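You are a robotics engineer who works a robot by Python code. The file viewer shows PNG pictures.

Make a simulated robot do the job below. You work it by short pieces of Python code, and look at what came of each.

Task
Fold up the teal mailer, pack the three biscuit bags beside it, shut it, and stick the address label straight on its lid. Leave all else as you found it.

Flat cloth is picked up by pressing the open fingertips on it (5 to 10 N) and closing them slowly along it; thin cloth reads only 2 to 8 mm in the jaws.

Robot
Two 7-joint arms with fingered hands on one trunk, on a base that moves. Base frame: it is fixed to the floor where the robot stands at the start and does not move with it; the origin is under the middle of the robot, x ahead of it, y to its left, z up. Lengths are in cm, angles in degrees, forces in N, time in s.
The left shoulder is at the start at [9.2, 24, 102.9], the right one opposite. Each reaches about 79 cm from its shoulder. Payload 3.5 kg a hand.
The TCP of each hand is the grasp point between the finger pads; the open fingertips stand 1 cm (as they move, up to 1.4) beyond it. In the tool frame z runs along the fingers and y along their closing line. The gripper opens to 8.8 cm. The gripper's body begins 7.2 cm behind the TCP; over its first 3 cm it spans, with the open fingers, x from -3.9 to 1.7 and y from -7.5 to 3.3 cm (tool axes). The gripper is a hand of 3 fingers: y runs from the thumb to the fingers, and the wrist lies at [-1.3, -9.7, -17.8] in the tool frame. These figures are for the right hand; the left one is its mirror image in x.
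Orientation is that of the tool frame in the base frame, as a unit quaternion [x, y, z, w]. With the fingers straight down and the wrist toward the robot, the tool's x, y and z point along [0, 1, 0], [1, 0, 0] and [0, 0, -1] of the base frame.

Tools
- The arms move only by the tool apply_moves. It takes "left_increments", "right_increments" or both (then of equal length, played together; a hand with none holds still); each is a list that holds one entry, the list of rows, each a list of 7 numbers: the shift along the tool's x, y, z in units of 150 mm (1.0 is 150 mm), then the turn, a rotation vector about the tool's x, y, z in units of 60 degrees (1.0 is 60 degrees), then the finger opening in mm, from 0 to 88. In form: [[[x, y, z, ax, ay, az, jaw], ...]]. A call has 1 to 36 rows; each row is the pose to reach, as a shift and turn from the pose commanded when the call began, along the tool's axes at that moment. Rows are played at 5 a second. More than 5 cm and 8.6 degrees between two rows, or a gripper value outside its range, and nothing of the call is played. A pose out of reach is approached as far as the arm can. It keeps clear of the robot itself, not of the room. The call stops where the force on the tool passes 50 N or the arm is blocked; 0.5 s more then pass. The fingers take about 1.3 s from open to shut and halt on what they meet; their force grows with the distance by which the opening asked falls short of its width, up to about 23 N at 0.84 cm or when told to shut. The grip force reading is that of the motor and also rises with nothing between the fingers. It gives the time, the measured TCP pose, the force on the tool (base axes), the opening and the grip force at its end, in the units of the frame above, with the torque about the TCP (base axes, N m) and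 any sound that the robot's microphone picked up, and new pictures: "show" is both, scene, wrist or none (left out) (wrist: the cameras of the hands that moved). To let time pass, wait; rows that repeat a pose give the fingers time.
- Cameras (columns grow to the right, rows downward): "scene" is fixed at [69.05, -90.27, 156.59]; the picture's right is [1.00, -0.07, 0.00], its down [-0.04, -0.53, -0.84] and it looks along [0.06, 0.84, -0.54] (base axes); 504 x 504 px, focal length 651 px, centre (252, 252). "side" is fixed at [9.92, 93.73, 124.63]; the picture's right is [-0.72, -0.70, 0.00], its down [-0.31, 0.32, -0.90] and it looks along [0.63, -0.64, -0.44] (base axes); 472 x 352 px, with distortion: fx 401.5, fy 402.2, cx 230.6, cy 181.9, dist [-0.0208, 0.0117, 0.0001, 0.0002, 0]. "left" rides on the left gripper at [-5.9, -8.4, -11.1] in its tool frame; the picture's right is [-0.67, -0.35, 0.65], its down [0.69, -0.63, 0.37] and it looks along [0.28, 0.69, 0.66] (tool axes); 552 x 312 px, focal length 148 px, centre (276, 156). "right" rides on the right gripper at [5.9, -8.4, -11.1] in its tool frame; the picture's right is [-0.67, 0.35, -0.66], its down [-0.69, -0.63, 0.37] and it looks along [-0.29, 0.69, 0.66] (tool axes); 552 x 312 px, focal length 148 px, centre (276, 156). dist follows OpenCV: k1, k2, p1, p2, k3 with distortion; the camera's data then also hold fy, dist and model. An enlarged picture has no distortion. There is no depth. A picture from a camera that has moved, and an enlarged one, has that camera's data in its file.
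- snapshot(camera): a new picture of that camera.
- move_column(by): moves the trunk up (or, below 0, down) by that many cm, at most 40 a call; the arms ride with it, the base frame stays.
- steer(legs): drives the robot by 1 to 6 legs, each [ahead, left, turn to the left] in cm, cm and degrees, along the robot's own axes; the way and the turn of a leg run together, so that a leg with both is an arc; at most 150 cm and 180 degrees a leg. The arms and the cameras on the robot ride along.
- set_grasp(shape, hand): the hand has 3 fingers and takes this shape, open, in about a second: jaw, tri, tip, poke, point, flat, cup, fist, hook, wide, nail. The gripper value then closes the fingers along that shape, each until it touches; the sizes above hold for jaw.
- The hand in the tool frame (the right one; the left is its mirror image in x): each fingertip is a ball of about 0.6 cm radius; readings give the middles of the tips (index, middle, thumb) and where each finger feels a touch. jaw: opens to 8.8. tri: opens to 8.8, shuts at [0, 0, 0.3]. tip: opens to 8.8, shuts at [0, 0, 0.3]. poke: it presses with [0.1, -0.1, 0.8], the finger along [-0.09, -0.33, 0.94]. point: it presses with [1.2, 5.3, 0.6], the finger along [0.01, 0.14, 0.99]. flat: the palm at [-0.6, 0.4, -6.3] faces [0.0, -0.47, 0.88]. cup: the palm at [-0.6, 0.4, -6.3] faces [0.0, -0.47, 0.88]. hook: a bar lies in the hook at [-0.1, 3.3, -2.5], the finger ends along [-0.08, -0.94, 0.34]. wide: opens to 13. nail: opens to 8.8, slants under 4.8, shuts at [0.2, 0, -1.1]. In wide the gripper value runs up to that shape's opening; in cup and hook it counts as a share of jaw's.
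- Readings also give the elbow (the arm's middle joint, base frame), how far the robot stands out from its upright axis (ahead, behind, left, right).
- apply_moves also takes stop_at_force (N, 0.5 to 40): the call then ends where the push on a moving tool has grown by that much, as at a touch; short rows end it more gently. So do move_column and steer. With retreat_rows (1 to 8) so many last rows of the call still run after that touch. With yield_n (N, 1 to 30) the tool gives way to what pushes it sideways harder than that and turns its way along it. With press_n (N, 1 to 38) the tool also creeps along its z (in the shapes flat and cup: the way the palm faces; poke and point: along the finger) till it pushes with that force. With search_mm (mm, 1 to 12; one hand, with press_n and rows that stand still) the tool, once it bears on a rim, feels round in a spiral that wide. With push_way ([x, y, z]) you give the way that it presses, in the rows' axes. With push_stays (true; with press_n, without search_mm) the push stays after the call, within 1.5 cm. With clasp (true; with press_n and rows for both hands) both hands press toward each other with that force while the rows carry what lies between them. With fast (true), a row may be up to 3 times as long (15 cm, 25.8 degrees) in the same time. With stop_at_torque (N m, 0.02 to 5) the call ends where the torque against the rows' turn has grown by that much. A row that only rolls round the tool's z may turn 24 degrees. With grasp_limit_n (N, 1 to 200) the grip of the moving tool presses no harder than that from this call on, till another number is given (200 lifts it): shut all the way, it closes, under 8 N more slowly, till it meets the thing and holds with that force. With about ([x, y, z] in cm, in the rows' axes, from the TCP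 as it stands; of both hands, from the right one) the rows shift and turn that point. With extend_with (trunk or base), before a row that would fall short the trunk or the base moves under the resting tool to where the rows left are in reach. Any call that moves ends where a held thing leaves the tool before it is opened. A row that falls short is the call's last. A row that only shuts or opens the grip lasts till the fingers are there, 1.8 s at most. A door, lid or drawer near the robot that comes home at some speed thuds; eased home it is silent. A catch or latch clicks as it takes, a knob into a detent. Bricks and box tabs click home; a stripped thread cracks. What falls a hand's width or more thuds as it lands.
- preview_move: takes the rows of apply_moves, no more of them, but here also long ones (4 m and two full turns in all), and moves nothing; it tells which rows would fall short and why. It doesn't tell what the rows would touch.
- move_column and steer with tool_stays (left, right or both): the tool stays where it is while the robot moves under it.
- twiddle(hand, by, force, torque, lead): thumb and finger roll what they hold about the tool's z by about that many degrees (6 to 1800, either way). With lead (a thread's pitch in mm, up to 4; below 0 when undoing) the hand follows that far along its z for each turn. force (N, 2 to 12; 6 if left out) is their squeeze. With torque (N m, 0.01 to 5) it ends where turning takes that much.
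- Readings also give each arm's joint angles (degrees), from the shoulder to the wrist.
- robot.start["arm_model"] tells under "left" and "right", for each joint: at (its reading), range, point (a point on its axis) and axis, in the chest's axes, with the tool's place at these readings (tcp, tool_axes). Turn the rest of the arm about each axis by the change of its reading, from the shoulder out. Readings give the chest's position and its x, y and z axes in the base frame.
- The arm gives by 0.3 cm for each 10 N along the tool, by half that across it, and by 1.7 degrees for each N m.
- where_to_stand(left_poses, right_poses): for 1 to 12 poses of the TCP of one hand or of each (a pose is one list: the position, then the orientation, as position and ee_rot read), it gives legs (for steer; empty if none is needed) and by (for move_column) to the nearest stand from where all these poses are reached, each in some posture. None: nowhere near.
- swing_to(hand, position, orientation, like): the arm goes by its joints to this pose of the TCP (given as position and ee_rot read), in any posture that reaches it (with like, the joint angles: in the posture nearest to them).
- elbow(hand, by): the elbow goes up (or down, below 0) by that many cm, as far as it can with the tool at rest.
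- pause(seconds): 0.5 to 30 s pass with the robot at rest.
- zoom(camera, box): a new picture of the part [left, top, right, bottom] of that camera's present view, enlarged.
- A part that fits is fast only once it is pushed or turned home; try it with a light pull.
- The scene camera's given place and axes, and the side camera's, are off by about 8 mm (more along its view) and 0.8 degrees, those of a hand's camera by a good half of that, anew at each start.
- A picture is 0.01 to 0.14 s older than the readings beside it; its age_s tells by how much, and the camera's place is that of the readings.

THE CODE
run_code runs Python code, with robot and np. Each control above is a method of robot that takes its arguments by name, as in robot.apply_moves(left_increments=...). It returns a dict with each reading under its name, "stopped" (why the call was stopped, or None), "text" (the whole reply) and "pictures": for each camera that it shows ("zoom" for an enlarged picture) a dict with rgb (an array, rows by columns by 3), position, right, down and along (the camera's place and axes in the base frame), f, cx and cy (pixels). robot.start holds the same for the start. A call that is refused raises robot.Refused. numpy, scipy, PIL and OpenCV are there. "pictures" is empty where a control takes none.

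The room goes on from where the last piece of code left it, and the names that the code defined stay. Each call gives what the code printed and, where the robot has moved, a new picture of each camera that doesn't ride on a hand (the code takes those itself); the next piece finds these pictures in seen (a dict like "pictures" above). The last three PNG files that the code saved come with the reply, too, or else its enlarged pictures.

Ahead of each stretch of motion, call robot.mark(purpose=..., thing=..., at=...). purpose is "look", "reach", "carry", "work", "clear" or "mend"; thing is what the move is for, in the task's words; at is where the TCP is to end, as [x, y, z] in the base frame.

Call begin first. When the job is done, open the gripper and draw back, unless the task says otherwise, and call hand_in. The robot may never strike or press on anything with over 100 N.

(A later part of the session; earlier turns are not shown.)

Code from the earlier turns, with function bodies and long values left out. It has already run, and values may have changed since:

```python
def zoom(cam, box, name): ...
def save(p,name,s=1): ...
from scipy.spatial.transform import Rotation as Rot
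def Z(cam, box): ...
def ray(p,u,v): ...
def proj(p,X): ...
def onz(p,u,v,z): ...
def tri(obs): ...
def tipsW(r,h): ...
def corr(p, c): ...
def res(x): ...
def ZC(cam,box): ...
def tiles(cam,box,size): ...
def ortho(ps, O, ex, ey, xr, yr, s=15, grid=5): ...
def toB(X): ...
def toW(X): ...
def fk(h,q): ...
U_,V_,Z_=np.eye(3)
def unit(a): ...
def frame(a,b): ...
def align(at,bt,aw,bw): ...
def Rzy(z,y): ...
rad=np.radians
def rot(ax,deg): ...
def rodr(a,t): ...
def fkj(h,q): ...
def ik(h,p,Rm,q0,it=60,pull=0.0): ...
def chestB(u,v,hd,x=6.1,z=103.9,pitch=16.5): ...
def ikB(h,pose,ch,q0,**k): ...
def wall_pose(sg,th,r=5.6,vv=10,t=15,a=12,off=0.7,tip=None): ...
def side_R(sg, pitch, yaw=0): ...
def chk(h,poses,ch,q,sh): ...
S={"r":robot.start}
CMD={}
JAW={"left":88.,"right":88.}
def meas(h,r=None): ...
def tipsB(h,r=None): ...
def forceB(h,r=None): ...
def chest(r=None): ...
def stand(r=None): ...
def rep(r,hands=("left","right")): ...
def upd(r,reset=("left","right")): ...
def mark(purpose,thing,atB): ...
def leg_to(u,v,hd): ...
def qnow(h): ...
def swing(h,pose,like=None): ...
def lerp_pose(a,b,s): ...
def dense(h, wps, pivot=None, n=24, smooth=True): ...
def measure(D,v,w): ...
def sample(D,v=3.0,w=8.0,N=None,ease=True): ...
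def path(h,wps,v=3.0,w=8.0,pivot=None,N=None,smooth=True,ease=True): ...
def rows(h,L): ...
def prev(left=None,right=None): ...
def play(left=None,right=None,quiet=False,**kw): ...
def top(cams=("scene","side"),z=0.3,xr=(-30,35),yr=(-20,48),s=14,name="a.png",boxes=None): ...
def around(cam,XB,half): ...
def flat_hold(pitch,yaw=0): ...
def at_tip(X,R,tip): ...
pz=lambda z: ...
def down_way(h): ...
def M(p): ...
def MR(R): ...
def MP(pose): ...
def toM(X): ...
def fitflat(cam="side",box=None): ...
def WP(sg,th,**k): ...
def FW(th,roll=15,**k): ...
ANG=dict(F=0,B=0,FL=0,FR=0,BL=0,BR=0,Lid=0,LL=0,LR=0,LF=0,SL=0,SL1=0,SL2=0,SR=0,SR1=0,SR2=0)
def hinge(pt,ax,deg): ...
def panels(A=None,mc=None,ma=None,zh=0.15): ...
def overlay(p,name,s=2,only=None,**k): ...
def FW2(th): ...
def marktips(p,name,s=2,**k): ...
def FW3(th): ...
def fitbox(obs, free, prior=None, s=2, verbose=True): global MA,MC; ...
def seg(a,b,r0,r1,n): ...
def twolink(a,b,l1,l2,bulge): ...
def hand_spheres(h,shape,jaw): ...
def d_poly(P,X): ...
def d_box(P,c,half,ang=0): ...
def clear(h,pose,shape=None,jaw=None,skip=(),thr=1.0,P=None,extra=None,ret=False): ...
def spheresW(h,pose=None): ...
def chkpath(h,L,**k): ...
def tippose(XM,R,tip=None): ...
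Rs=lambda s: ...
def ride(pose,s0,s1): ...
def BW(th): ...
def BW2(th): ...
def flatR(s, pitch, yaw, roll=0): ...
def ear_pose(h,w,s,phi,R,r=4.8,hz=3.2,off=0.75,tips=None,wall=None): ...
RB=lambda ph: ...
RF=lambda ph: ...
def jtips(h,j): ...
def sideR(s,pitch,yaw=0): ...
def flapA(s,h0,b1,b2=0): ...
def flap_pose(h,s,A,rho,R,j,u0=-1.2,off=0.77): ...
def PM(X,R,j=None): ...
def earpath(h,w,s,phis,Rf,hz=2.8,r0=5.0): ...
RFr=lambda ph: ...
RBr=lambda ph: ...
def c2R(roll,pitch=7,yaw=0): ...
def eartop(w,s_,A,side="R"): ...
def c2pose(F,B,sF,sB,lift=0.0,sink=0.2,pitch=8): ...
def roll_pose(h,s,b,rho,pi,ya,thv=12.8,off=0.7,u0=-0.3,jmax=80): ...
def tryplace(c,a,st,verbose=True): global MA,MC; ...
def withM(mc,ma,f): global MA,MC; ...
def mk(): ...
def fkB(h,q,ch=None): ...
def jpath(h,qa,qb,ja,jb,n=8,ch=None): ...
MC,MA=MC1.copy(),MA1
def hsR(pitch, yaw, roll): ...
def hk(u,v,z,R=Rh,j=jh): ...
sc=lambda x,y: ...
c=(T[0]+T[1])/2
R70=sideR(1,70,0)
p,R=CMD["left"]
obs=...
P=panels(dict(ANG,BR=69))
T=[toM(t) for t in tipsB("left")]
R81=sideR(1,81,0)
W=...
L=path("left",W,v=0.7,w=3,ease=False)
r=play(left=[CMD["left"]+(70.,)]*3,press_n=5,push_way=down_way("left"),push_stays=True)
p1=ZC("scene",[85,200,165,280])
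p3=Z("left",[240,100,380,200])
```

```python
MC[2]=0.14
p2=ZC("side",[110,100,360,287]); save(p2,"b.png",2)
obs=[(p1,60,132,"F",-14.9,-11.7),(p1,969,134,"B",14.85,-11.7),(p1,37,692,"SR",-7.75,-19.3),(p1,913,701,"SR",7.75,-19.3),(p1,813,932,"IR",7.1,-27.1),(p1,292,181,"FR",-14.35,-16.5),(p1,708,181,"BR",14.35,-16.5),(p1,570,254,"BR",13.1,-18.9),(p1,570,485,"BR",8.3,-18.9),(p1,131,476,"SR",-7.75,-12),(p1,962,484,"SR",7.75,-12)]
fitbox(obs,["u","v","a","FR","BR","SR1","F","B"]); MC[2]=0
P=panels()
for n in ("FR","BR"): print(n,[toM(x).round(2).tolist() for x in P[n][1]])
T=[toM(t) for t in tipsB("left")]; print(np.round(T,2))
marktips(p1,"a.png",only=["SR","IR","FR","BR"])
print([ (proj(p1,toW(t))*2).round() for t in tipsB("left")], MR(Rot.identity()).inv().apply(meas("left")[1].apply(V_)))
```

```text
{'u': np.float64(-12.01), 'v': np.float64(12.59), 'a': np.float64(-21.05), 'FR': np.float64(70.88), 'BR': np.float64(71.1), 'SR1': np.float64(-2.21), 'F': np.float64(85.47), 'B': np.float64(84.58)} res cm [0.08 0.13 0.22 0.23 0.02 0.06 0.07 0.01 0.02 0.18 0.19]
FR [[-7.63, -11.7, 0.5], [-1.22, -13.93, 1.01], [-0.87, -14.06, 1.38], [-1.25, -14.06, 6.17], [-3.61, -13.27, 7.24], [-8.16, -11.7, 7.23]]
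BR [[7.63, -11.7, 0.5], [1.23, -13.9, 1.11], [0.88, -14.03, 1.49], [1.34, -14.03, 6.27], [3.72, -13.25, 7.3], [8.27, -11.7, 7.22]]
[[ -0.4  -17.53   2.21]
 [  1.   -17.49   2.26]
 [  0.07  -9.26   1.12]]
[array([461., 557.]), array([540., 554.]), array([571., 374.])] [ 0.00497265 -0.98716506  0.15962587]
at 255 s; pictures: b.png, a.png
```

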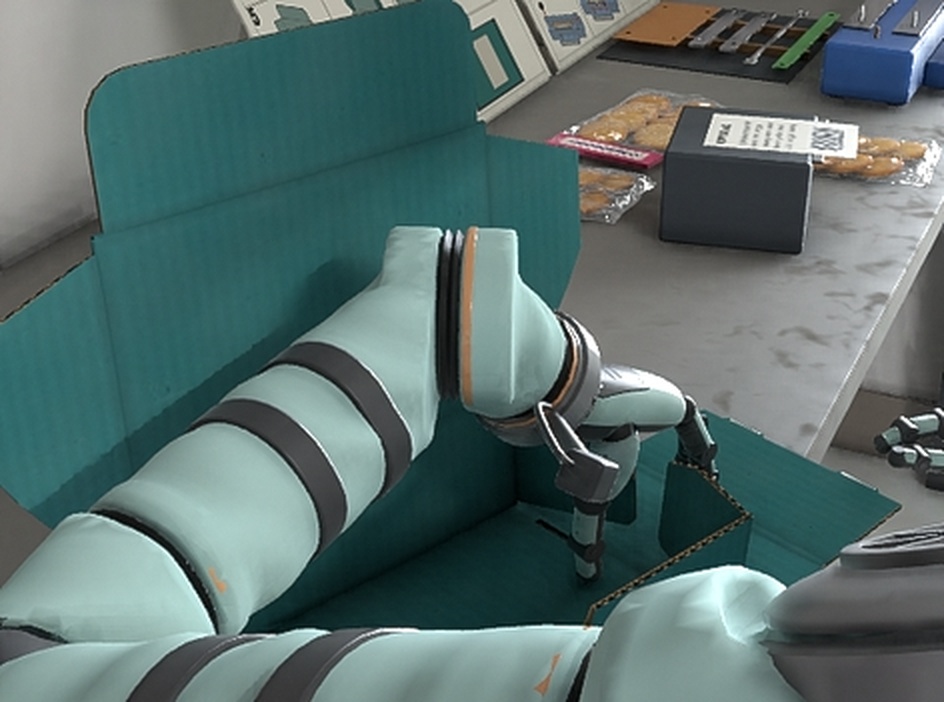

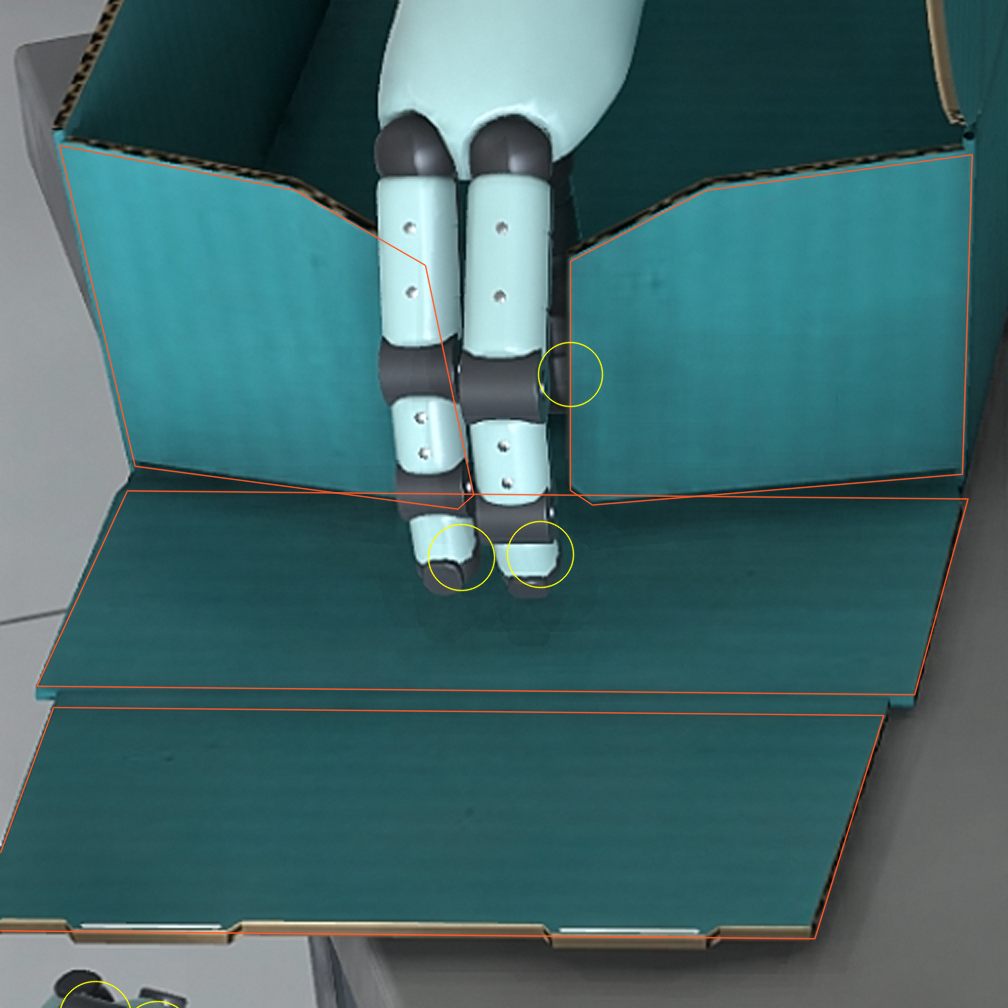

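```python
upd(S["r"],("left",)); p,R=CMD["left"]; e1,e2=MR(Rot.identity()).apply(U_),MR(Rot.identity()).apply(V_)
L=[(p+[0,0,0.5],R,70.),(p+[0,0,0.7]+e2*0.8-e1*0.03,R,70.),(p+[0,0,0.7]+e2*1.9-e1*0.07,R,70.),(p+[0,0,0.45]+e2*2.6-e1*0.08,R,70.),(p+[0,0,0.1]+e2*2.7-e1*0.08,R,70.)]
r=play(left=L,quiet=True); print(r["stopped"],[toM(t).round(2) for t in tipsB("left")])
upd(r,("left",))
r=play(left=[CMD["left"]+(70.,)]*2,press_n=5,push_way=down_way("left"),quiet=True)
p,R=CMD["left"]
L=[(p-[0,0,(70-j)/20*np.cos(rad(81))*0.7],R,float(j)) for j in (64,57,50,43,36,29,22,17,17)]
r=play(left=L,press_n=6,push_way=down_way("left"),push_stays=True)
p1=ZC("scene",[85,195,165,275]); save(p1,"a.png",2)
p3=Z("left",[220,100,380,230]); save(p3,"c.png",2)
print([toM(t).round(2) for t in tipsB("left")])
```

```text
None [array([ -0.51, -14.94,   2.09]), array([  0.89, -14.9 ,   2.14]), array([ 0.01, -6.65,  0.96])]
t 258.8 stopped: stopped in row 3 (left hand): the held thing left the tool; the commanded pose is now the measured one
  left p [-16.01   2.57   1.84] F [-0.6 -1.8  5.2] open 4.7 gf 0.1 q [75, 39, -59, 110, -113, 63, 144] elb [-11.  42.  15.]
     tips [[-17.62, -0.23, 1.93], [-16.26, -0.63, 1.97], [-14.95, 5.2, 1.26]]
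  > left_touch: [-, -, [-0.34, -3.18, 1.04]]
  > left joints allow a turn about the tool's z of: [360.0, -30.0]
  > stopped in row 3 (left hand): the held thing left the tool; the commanded pose is now the measured one
[array([ -0.63, -13.97,   1.93]), array([  0.79, -13.86,   1.97]), array([-0.09, -7.95,  1.26])]
at 259 s; pictures: scene, side, a.png, c.png
```

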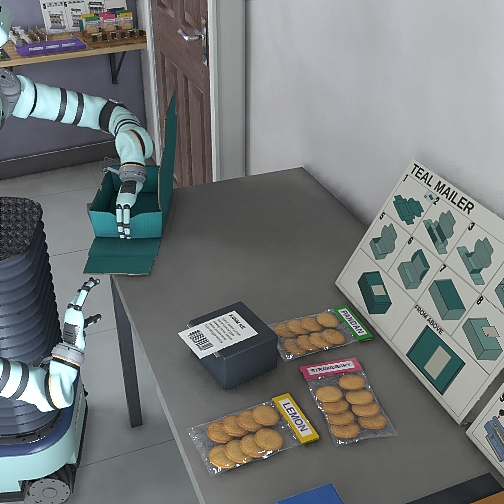

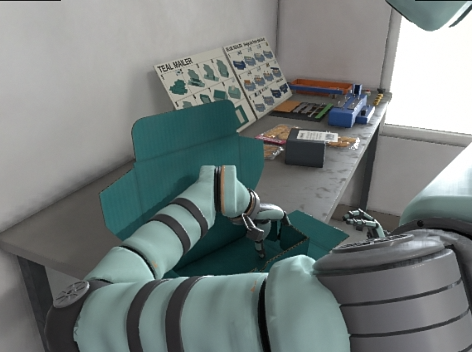

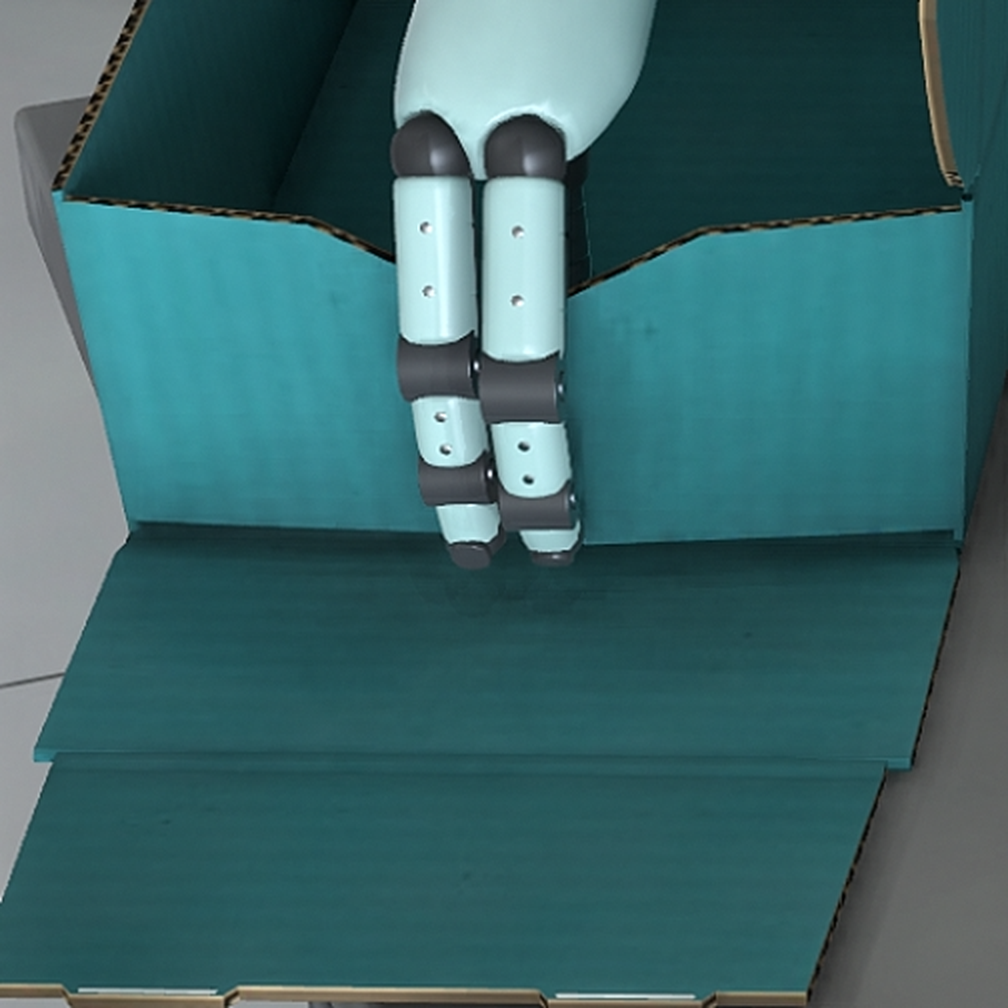

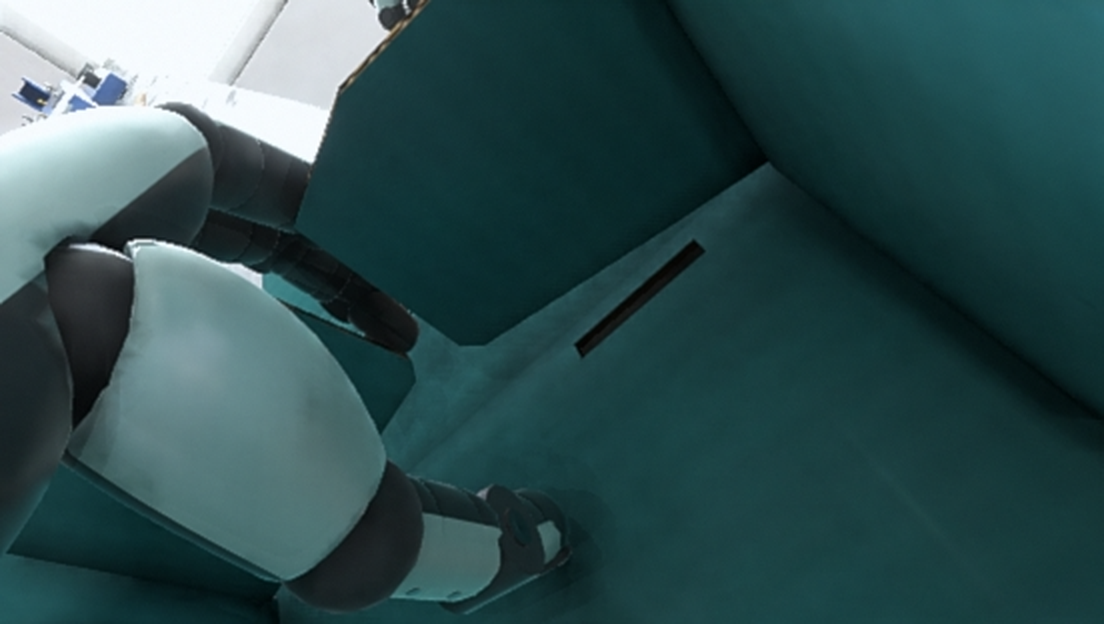

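```python
p,R=CMD["left"]; z_th=tipsB("left")[2][2]
L=[]
for j,dp in ((41,2),(34,4.5),(27,7),(21,9.5),(17,11),(17,12)):
    Rj=R*rot(U_,-dp); th=Rj.apply(jtips("left",j)[2]); th0=R.apply(jtips("left",47)[2])
    L.append((p+[0,0,th0[2]-th[2]]+e2*0.015*dp,Rj,float(j)))
for k in range(3):
    r=play(left=L,press_n=7,push_way=down_way("left"),push_stays=True)
    if not r["stopped"]: break
    import re
    n=int(re.search(r"row (\d+)",r["stopped"]).group(1)); L=L[min(n,len(L)-2):]
p1=ZC("scene",[85,195,165,275]); save(p1,"a.png",2)
p3=Z("left",[220,100,380,230]); save(p3,"c.png",2)
print([toM(t).round(2) for t in tipsB("left")])
```

```text
t 260.5 stopped: None
  left p [-15.95   2.74   1.74] F [ 0.3 -0.8  0.8] open 1.56 gf 4.5 q [65, 41, -53, 110, -105, 55, 135] elb [-13.  45.  11.]
     tips [[-16.52, 2.26, 1.92], [-15.41, 1.59, 1.97], [-15.86, 3.27, 1.65]]
  > left_still pressing with: 7
  > left_touch: [[-0.35, 0.33, -0.05], -, [-0.29, -0.15, 0.16]]
  > left joints allow a turn about the tool's z of: [270.0, -40.0]
[array([ -0.5 , -11.26,   1.92]), array([  0.77, -11.49,   1.97]), array([ -0.25, -10.08,   1.65])]
at 261 s; pictures: scene, side, a.png, c.png
```

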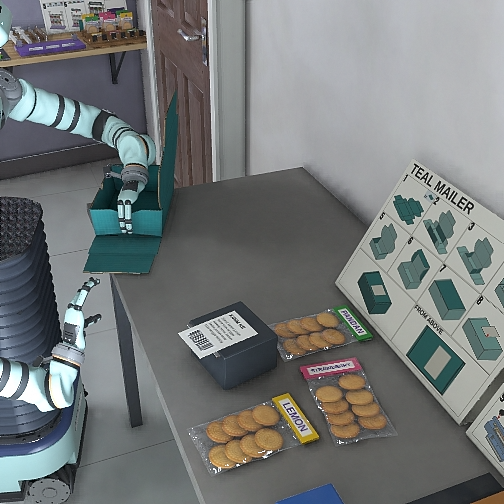

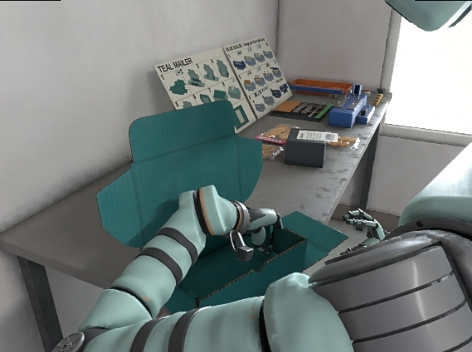

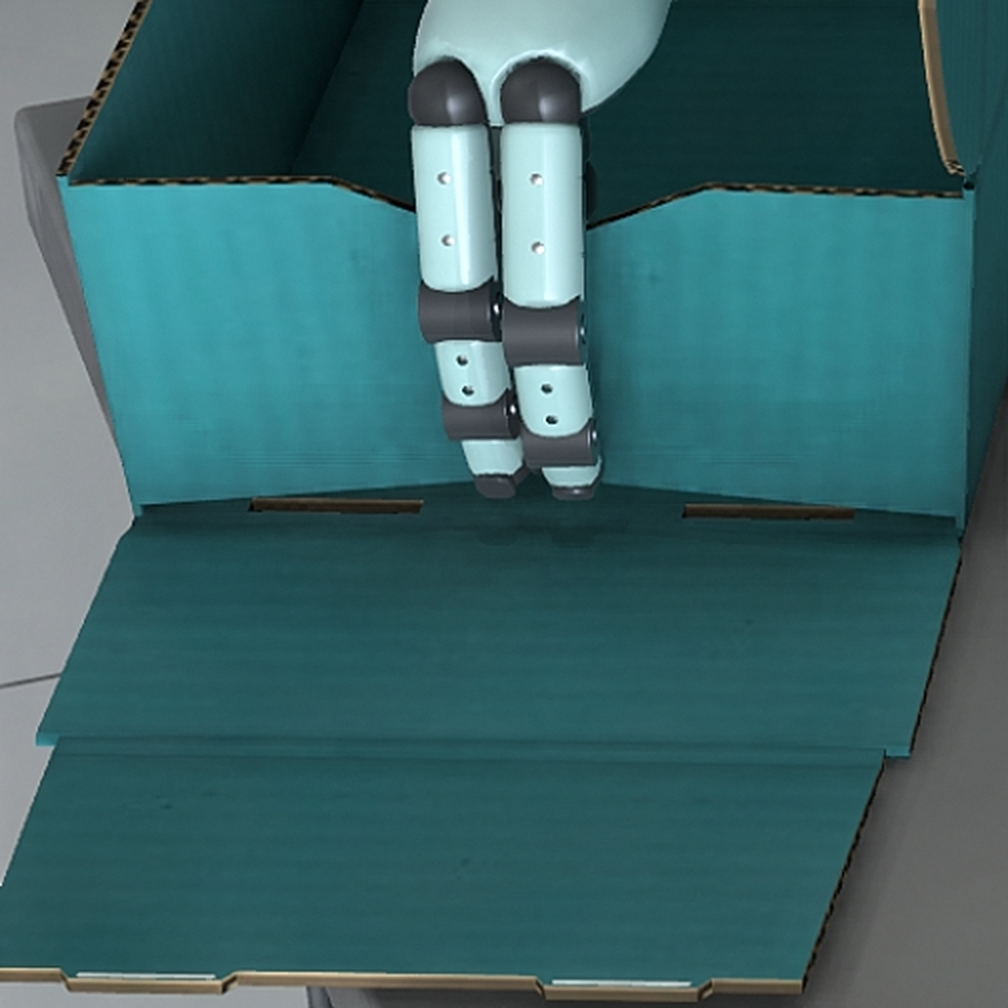

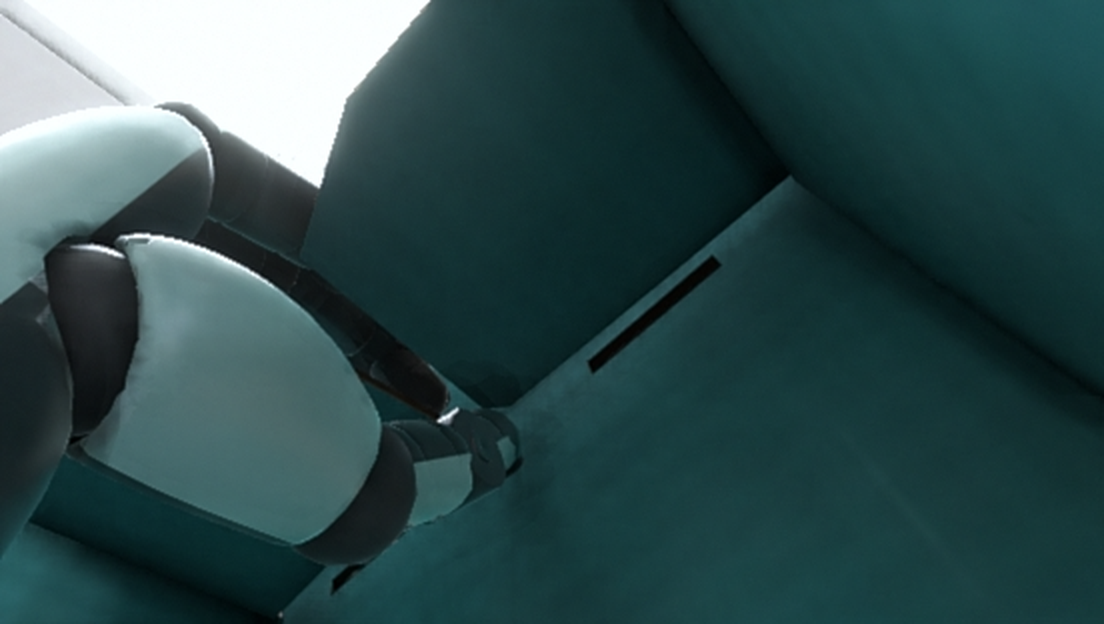

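```python
r=play(left=[CMD["left"]+(17.,)]*5,press_n=10,push_way=down_way("left"),push_stays=True)
p1=ZC("scene",[70,165,190,285])
sc=lambda x,y:((x/12.6+85-70)*8.4,(y/12.6+195-165)*8.4)
MC[2]=0.14
obs=[(p1,*sc(36,739),"SR",-7.75,-19.3),(p1,*sc(910,750),"SR",7.75,-19.3),(p1,*sc(803,984),"IR",7.1,-27.1),(p1,*sc(134,518),"SR",-7.75,-12),(p1,*sc(962,532),"SR",7.75,-12),(p1,*sc(63,178),"F",-14.9,-11.7),(p1,*sc(969,185),"B",14.85,-11.7)]
ANG.update(SR=1,SR1=3,FR=97,BR=96)
fitbox(obs,["u","v","a","SR1"]); MC[2]=0
marktips(p1,"a.png",only=["SR","IR","FR","BR"])
print([toM(t).round(2) for t in tipsB("left")],[toM(t).round(2) for t in tipsB("right")])
seq=[(10,0,5.9,1,26,80,-5.0),(20,0,5.9,3,25,80,-5.0),(30,1,5.9,6,24,80,-5),(40,2,5.9,10,22,80,-4.8),(50,3,6.1,14,20,80,-4.4),(60,4,6.2,17,17,80,-3.6),(70,4,6.2,19,15,80,-2.6)]
A=flapA(-1,0,0,0)
W0=[flap_pose("right",-1,A,9.2,sideR(-1,0,26),80.,u0=-5.2,off=1.6),flap_pose("right",-1,A,6.3,sideR(-1,0,26),80.,u0=-5.1,off=1.7)]
W=[];q=qnow("right")
for ps in W0: print(ps[0].round(1),clear("right",ps,thr=1.5))
for h0,b,rho,pi,ya,j,u0 in seq:
    A=flapA(-1,h0,b,0); ps=flap_pose("right",-1,A,rho,sideR(-1,pi,ya),float(j),u0=u0,off=0.65); W.append(ps)
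    q,e,J=ikB("right",ps[:2],chest(),q)
    print("  ",(h0,b),ps[0].round(1),np.round(q).astype(int),np.round(e,2),clear("right",ps,P=panels(A),extra=spheresW("left"),thr=1.5),"| left:",{k:v for k,v in clear("left",meas("left")+(8.,),P=panels(A),thr=1.5).items() if k in("SR","IR")})
```

```text
t 261.5 stopped: stopped in row 1 (left hand): the held thing left the tool; the commanded pose is now the measured one
  left p [-15.84   2.71   1.77] F [-0.4 -0.9  3.2] open 1.58 gf 0.0 q [65, 40, -53, 110, -105, 55, 135] elb [-13.  45.  11.]
     tips [[-16.81, 1.54, 2.05], [-15.51, 1.03, 2.03], [-15.43, 3.75, 1.19]]
  > left_touch: [-, -, [-0.36, -1.48, 0.99]]
  > left joints allow a turn about the tool's z of: [270.0, -40.0]
  > stopped in row 1 (left hand): the held thing left the tool; the commanded pose is now the measured one
{'u': np.float64(-11.74), 'v': np.float64(13.22), 'a': np.float64(-21.66), 'SR1': np.float64(0.38)} res cm [0.13 0.08 0.02 0.17 0.14 0.13 0.05]
[array([ -0.4 , -12.72,   2.05]), array([  1.  , -12.72,   2.03]), array([  0.08, -10.16,   1.19])] [array([ -3.96, -30.97,   1.09]), array([ -2.79, -31.59,   1.14]), array([ -3.64, -31.46,  -8.18])]
[-27.7 -12.   -6.1] {}
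[-26.5  -9.4  -6.2] {'IR': ('middle', 1.0)}
   (10, 0) [-26.3  -9.   -2.7] [  7  56 -42  99  -3  87 -10] 0.02 {'IR': ('middle', -0.2)} | left: {'SR': ('middletip', 0.9)}
   (20, 0) [-26.2  -8.7  -0.3] [  6  61 -41 106   1  81  -8] 0.0 {'IR': ('indextip', -0.1)} | left: {'SR': ('middletip', 0.7)}
   (30, 1) [-26.1  -8.    2. ] [  5  65 -40 113   7  73  -7] 0.0 {'IR': ('indextip', -0.1)} | left: {'SR': ('middletip', 0.5)}
   (40, 2) [-25.6  -7.    4.2] [  6  70 -38 119  12  65  -4] 0.0 {'IR': ('indextip', -0.1)} | left: {'SR': ('middletip', 0.3)}
   (50, 3) [-24.8  -5.9   6.3] [  8  75 -37 125  17  57  -1] 0.0 {'IR': ('indextip', -0.1)} | left: {'SR': ('middletip', 0.1)}
   (60, 4) [-23.4  -4.6   8. ] [ 14  77 -38 128  21  50   5] 0.0 {'IR': ('indextip', -0.1)} | left: {'SR': ('middletip', -0.2)}
   (70, 4) [-21.7  -3.    9.2] [ 20  76 -40 129  23  43   9] 0.0 {'IR': ('indextip', -0.1)} | left: {'SR': ('middle', -0.6), 'IR': ('middle', 1.2)}
at 261 s; pictures: scene, side, a.png
```

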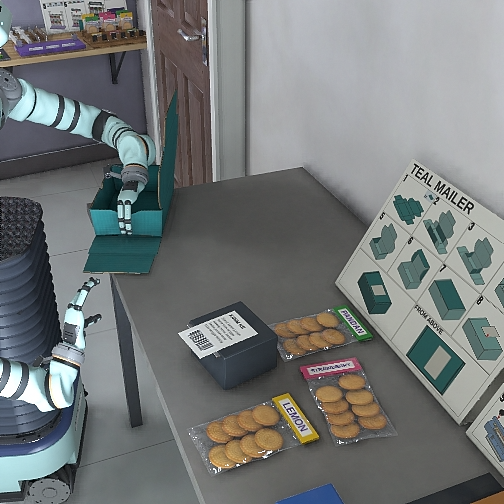

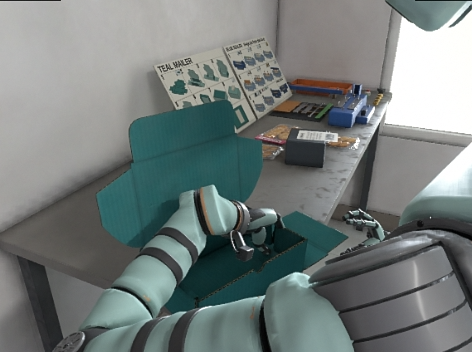

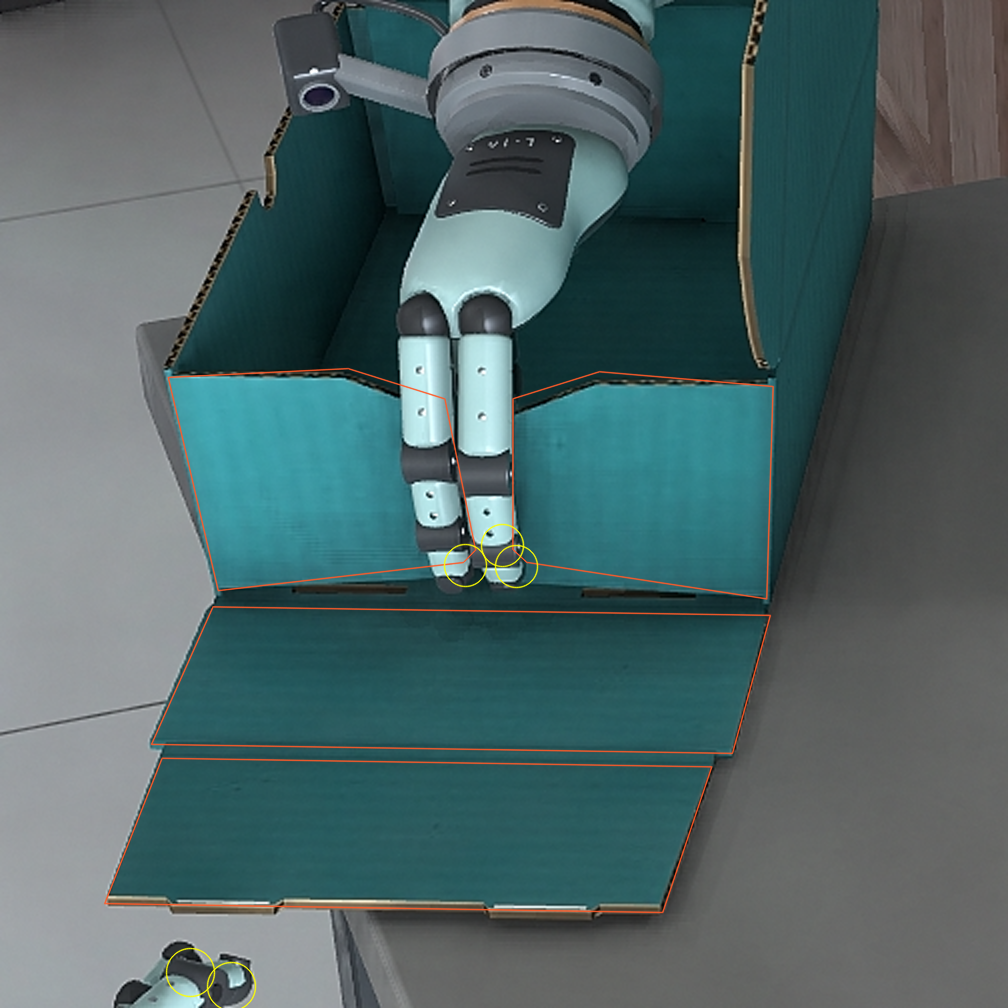

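```python
for k in range(3):
    r=play(left=[CMD["left"]+(9.,)]*5,press_n=11,push_way=down_way("left"),push_stays=True)
    if not r["stopped"]: break
print([toM(t).round(2) for t in tipsB("left")])
if not r["stopped"]:
    A=flapA(-1,54,3,0); Wk=W[:5]+[flap_pose("right",-1,A,6.15,sideR(-1,15,19),80.,u0=-4.2,off=0.65)]
    mark("work","mailer: raise the right side wall",Wk[-1][0])
    L=path("right",W0+Wk,v=1.5,w=4); print(len(L))
    r=play(right=L); rep(r,["left"])
    ANG.update(SR=54,SR1=3,FR=93,BR=93)
    p1=ZC("scene",[70,165,190,285]); p2=ZC("side",[230,170,400,297]); marktips(p1,"a.png",only=["SR","IR","FR","BR"]); marktips(p2,"b.png",only=["SR","IR","FR","BR"])
    pl_=robot.snapshot(camera="left")["pictures"]["left"]; save(pl_,"c.png",2)
```

```text
t 263.6 stopped: None
  left p [-15.95   2.87   0.97] F [ 1.3  1.5 11.9] open 0.93 gf 3.7 q [64, 40, -54, 109, -105, 55, 133] elb [-13.  45.  11.]
     tips [[-16.69, 2.27, 1.06], [-15.37, 1.54, 1.03], [-15.96, 2.89, 1.11]]
  > left_mean force: [1.1, 2.65, 10.39]
  > left_still pressing with: 11
  > left_touch: [[-0.98, 1.97, -4.31], [0.97, 2.33, -4.84], [-0.35, -0.11, 0.62]]
  > right_mean force: [0.07, 0.02, -0.03]
  > left joints allow a turn about the tool's z of: [260.0, -40.0]
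[array([ -0.55, -11.99,   1.06]), array([  0.94, -12.2 ,   1.03]), array([ -0.11, -11.16,   1.11])]
16
t 267.3 stopped: None
  right p [-24.54  -5.2    7.06] F [-0.6 -0.9 -1. ] open 8.05 gf 0.0 q [9, 76, -36, 127, 18, 54, 1] elb [-58. -35.  16.]
     tips [[-23.98, -3.77, 11.43], [-22.79, -4.79, 11.47], [-25.18, -5.99, 2.5]]
  > left_still pressing with: 11
  > left_touch: [[-0.79, 0.69, 0.94], [0.6, 0.79, 0.83], [-0.38, -0.75, 0.91]]
  > right_touch: [[0.63, 4.73, 0.67], -, -]
  > right joints allow a turn about the tool's z of: [50.0, -150.0]
t 267.3 stopped: None
  left p [-16.03   2.81   1.43] F [ 1.6  2.3 11.8] open 0.93 gf 1.5 q [64, 40, -53, 109, -105, 55, 134] elb [-13.  45.  11.]
     tips [[-16.75, 2.32, 1.58], [-15.63, 1.4, 1.5], [-15.9, 3.36, 1.06]]
  > left_still pressing with: 11
  > left_touch: [[-0.79, 0.69, 0.94], [0.6, 0.79, 0.83], [-0.38, -0.75, 0.91]]
  > right_touch: [[0.63, 4.73, 0.67], -, -]
  > right joints allow a turn about the tool's z of: [50.0, -150.0]
at 267 s; pictures: scene, side, a.png, b.png, c.png
```

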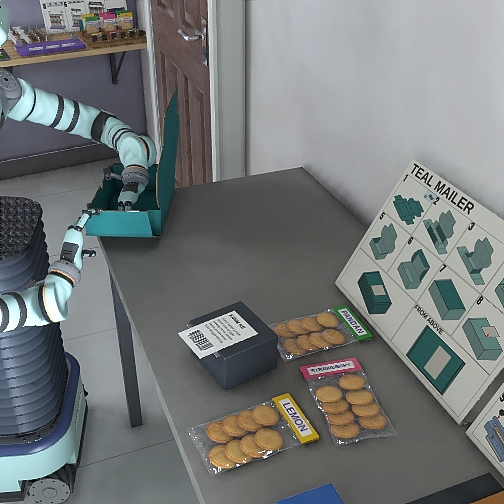

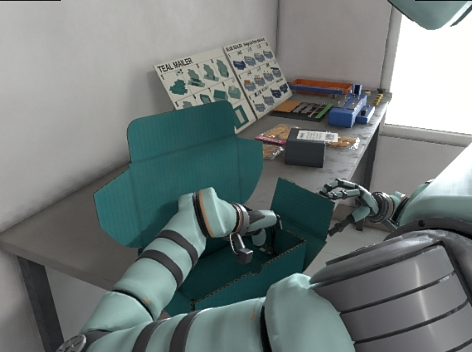

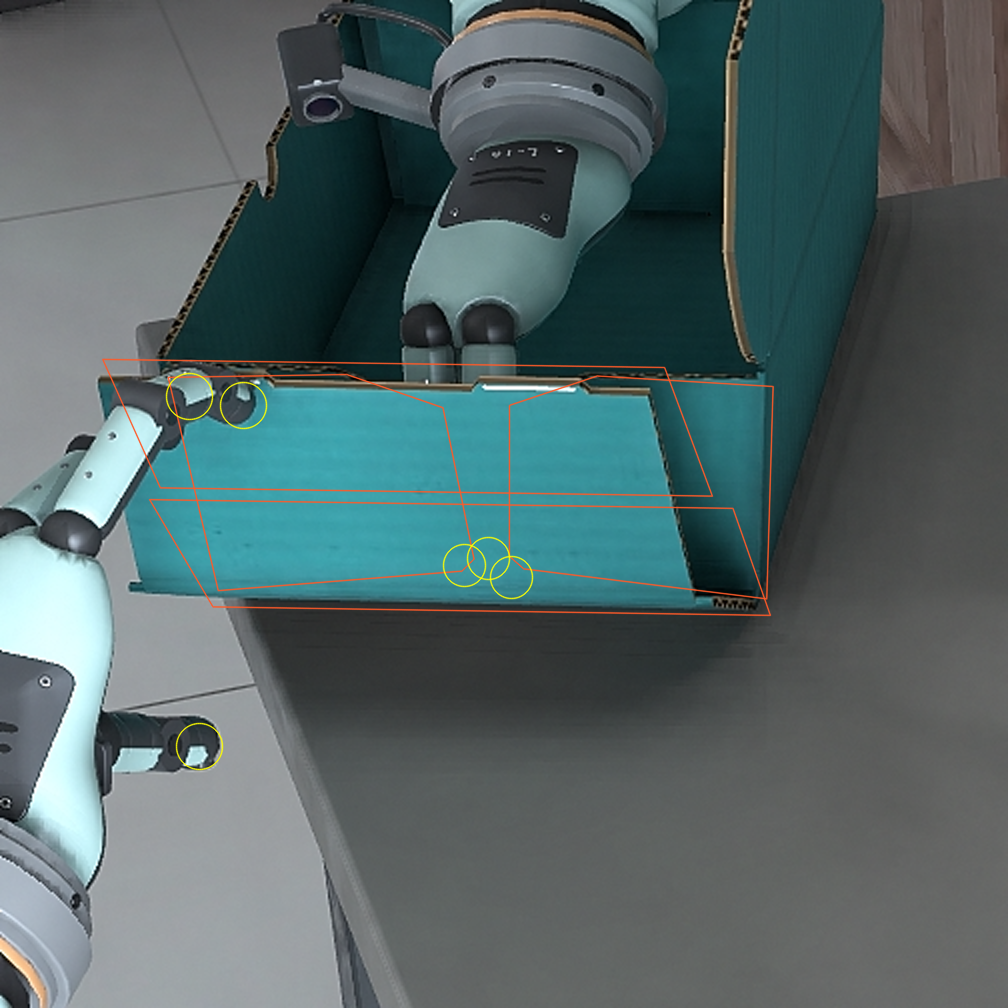

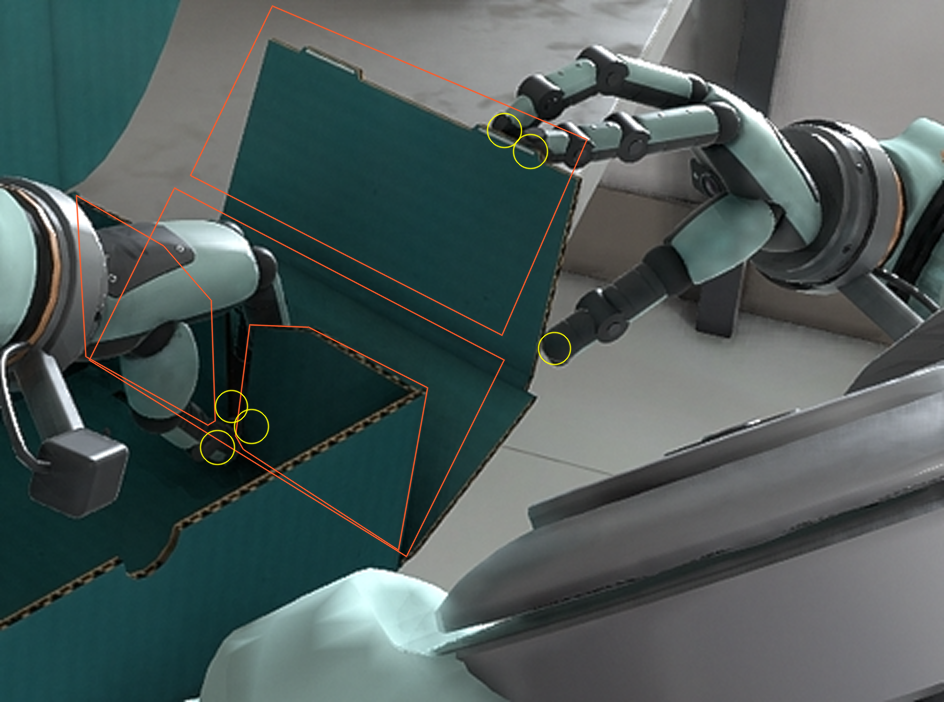

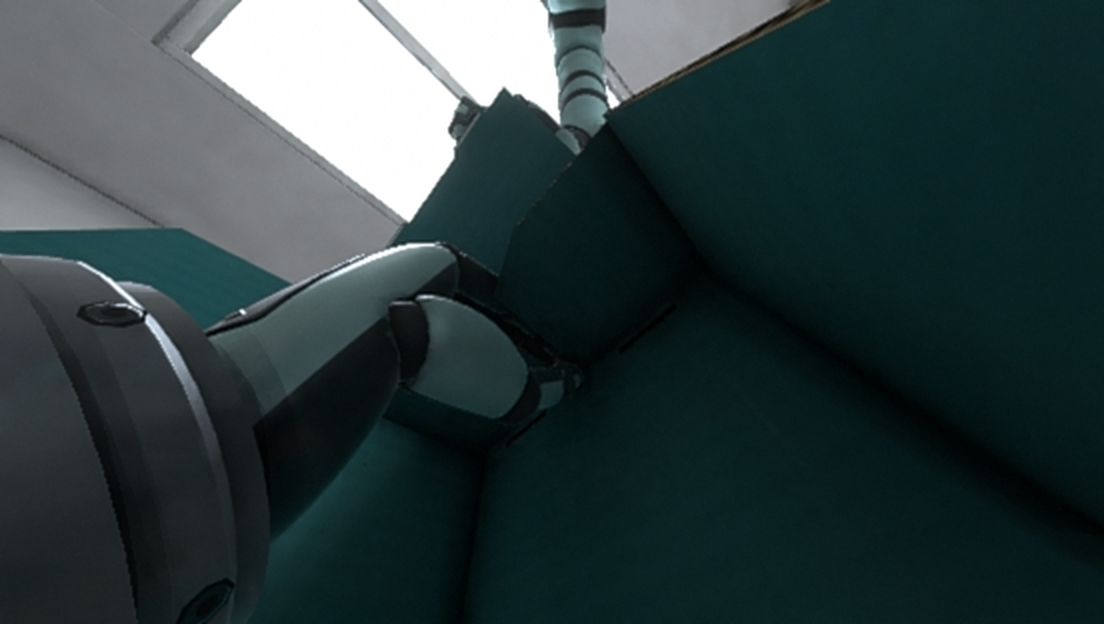

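```python
MC[2]=0.14
obs=[(p1,100,380,"IR",-7.1,-27.1),(p1,649,392,"IR",7.1,-27.1),(p1,131,586,"SR",-7.75,-19.3),(p1,712,603,"SR",7.75,-19.3),(p1,765,602,"SR",7.75,-12),(p1,767,372,"B",14.85,-11.7),(p2,269,41,"IR",7.1,-27.1),(p2,581,180,"IR",-7.1,-27.1),(p2,535,396,"SR",-7.75,-19.3),(p2,421,391,"F",-14.9,-11.7),(p2,402,563,"SR",-7.75,-12),(p2,249,324,"FR",-13.1,-18.9)]
ANG.update(SR=33,SR1=35)
fitbox(obs,["u","v","a","SR","SR1","F","B","FR"]); MC[2]=0
print([toM(t).round(2) for t in tipsB("left")],[toM(t).round(2) for t in tipsB("right")])
T=panels()["IR"][0]; print([ (np.linalg.inv(T)@np.r_[t,1])[:3].round(2) for t in tipsB("right")])
marktips(p2,"b.png",only=["SR","IR","FR","BR"])
```

```text
{'u': np.float64(-11.61), 'v': np.float64(13.67), 'a': np.float64(-22.81), 'SR': np.float64(31.34), 'SR1': np.float64(42.89), 'F': np.float64(85.62), 'B': np.float64(83.99), 'FR': np.float64(90.86)} res cm [0.06 0.1  0.08 0.06 0.13 0.01 0.13 0.05 0.15 0.04 0.08 0.12]
[array([ -0.34, -12.46,   1.58]), array([  1.05, -12.88,   1.5 ]), array([  0.05, -11.17,   1.06])] [array([ -4.64, -20.87,  11.43]), array([ -3.15, -21.36,  11.47]), array([ -4.89, -23.39,   2.5 ])]
[array([ -4.64, -27.22,  -0.36]), array([ -3.15, -27.39,  -0.81]), array([ -4.89, -19.31,  -5.2 ])]
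at 267 s; pictures: b.png
```

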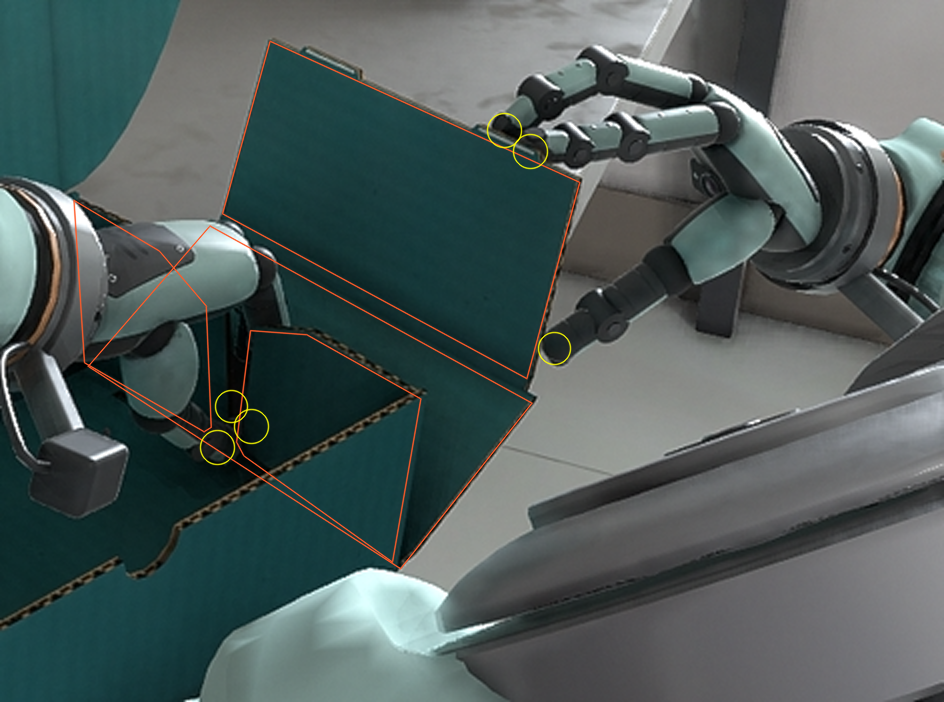

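```python
upd(S["r"],("left",)); pl,Rl=CMD["left"]; e1,e2=MR(Rot.identity()).apply(U_),MR(Rot.identity()).apply(V_)
seq=[(32,41,6.3,17,18,-4.0),(36,39,5.5,19,17,-3.7),(46,37,5.3,21,16,-3.2),(57,36,5.3,24,14,-2.6),(67,35,5.3,27,12,-2.0)]
Wr=[flap_pose("right",-1,flapA(-1,h0,b,0),rho,sideR(-1,pi,ya),80.,u0=u0,off=0.65) for h0,b,rho,pi,ya,u0 in seq]
LR=path("right",Wr,v=1.0,w=3,ease=False); n=len(LR); print(n)
# the robot's own aim lies about 0.35 cm under the measured pose while it presses
LL=[(pl+[0,0,z]+e2*y,Rl,9.) for z,y in zip(np.interp(np.arange(n),[0,1,3,n-2],[0.0,0.2,0.9,2.1]),np.interp(np.arange(n),[1,3,n-2],[0,0.2,0.65]))]
print(clear("left",LL[-1],P=panels(flapA(-1,67,35,0)),thr=1.5),clear("right",LR[-1],P=panels(flapA(-1,67,35,0)),extra=spheresW("left",LL[-1]),thr=1.5))
r=play(left=LL,right=LR)
ANG.update(SR=67,SR1=35)
p1=ZC("scene",[70,145,190,265]); p2=ZC("side",[220,160,390,287]); marktips(p1,"a.png",only=["SR","IR","FR","BR"]); marktips(p2,"b.png",only=["SR","IR","FR","BR"])
pl_=robot.snapshot(camera="left")["pictures"]["left"]; save(pl_,"c.png",2)
print([toM(t).round(2) for t in tipsB("left")],[toM(t).round(2) for t in tipsB("right")])
```

```text
9
{'FR': ('indextip', -0.1), 'BR': ('middletip', 0.0), 'SR': ('middle', 0.4), 'IR': ('middle', 0.5)} {'IR': ('indextip', -0.1)}
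t 268.8 stopped: stopped in row 6 (left hand): the held thing left the tool; the commanded pose is now the measured one
  left p [-15.88   2.79   2.17] F [0.7 1.2 2.7] open 0.75 gf 0.0 q [65, 41, -53, 110, -105, 56, 134] elb [-13.  46.  11.]
     tips [[-16.68, 2.12, 2.18], [-15.46, 1.46, 2.31], [-15.54, 3.66, 1.52]]
  right p [-23.22  -3.5    7.36] F [ 0.5 -1.2 -0.9] open 8.02 gf 0.1 q [14, 77, -38, 130, 22, 44, 6] elb [-57. -35.  16.]
     tips [[-22.36, -1.71, 11.37], [-21.22, -2.68, 11.6], [-24.06, -4.65, 2.95]]
  > left_touch: [[-0.94, 1.0, 1.08], -, -]
  > right_touch: [[0.46, 4.62, 0.83], -, -]
  > left joints allow a turn about the tool's z of: [270.0, -40.0]
  > right joints allow a turn about the tool's z of: [40.0, -150.0]
  > stopped in row 6 (left hand): the held thing left the tool; the commanded pose is now the measured one
[array([ -0.2 , -12.62,   2.18]), array([  1.19, -12.76,   2.31]), array([  0.26, -10.76,   1.52])] [array([ -3.95, -18.35,  11.37]), array([ -2.52, -18.81,  11.6 ]), array([ -4.38, -21.72,   2.95])]
at 269 s; pictures: scene, side, a.png, b.png, c.png
```

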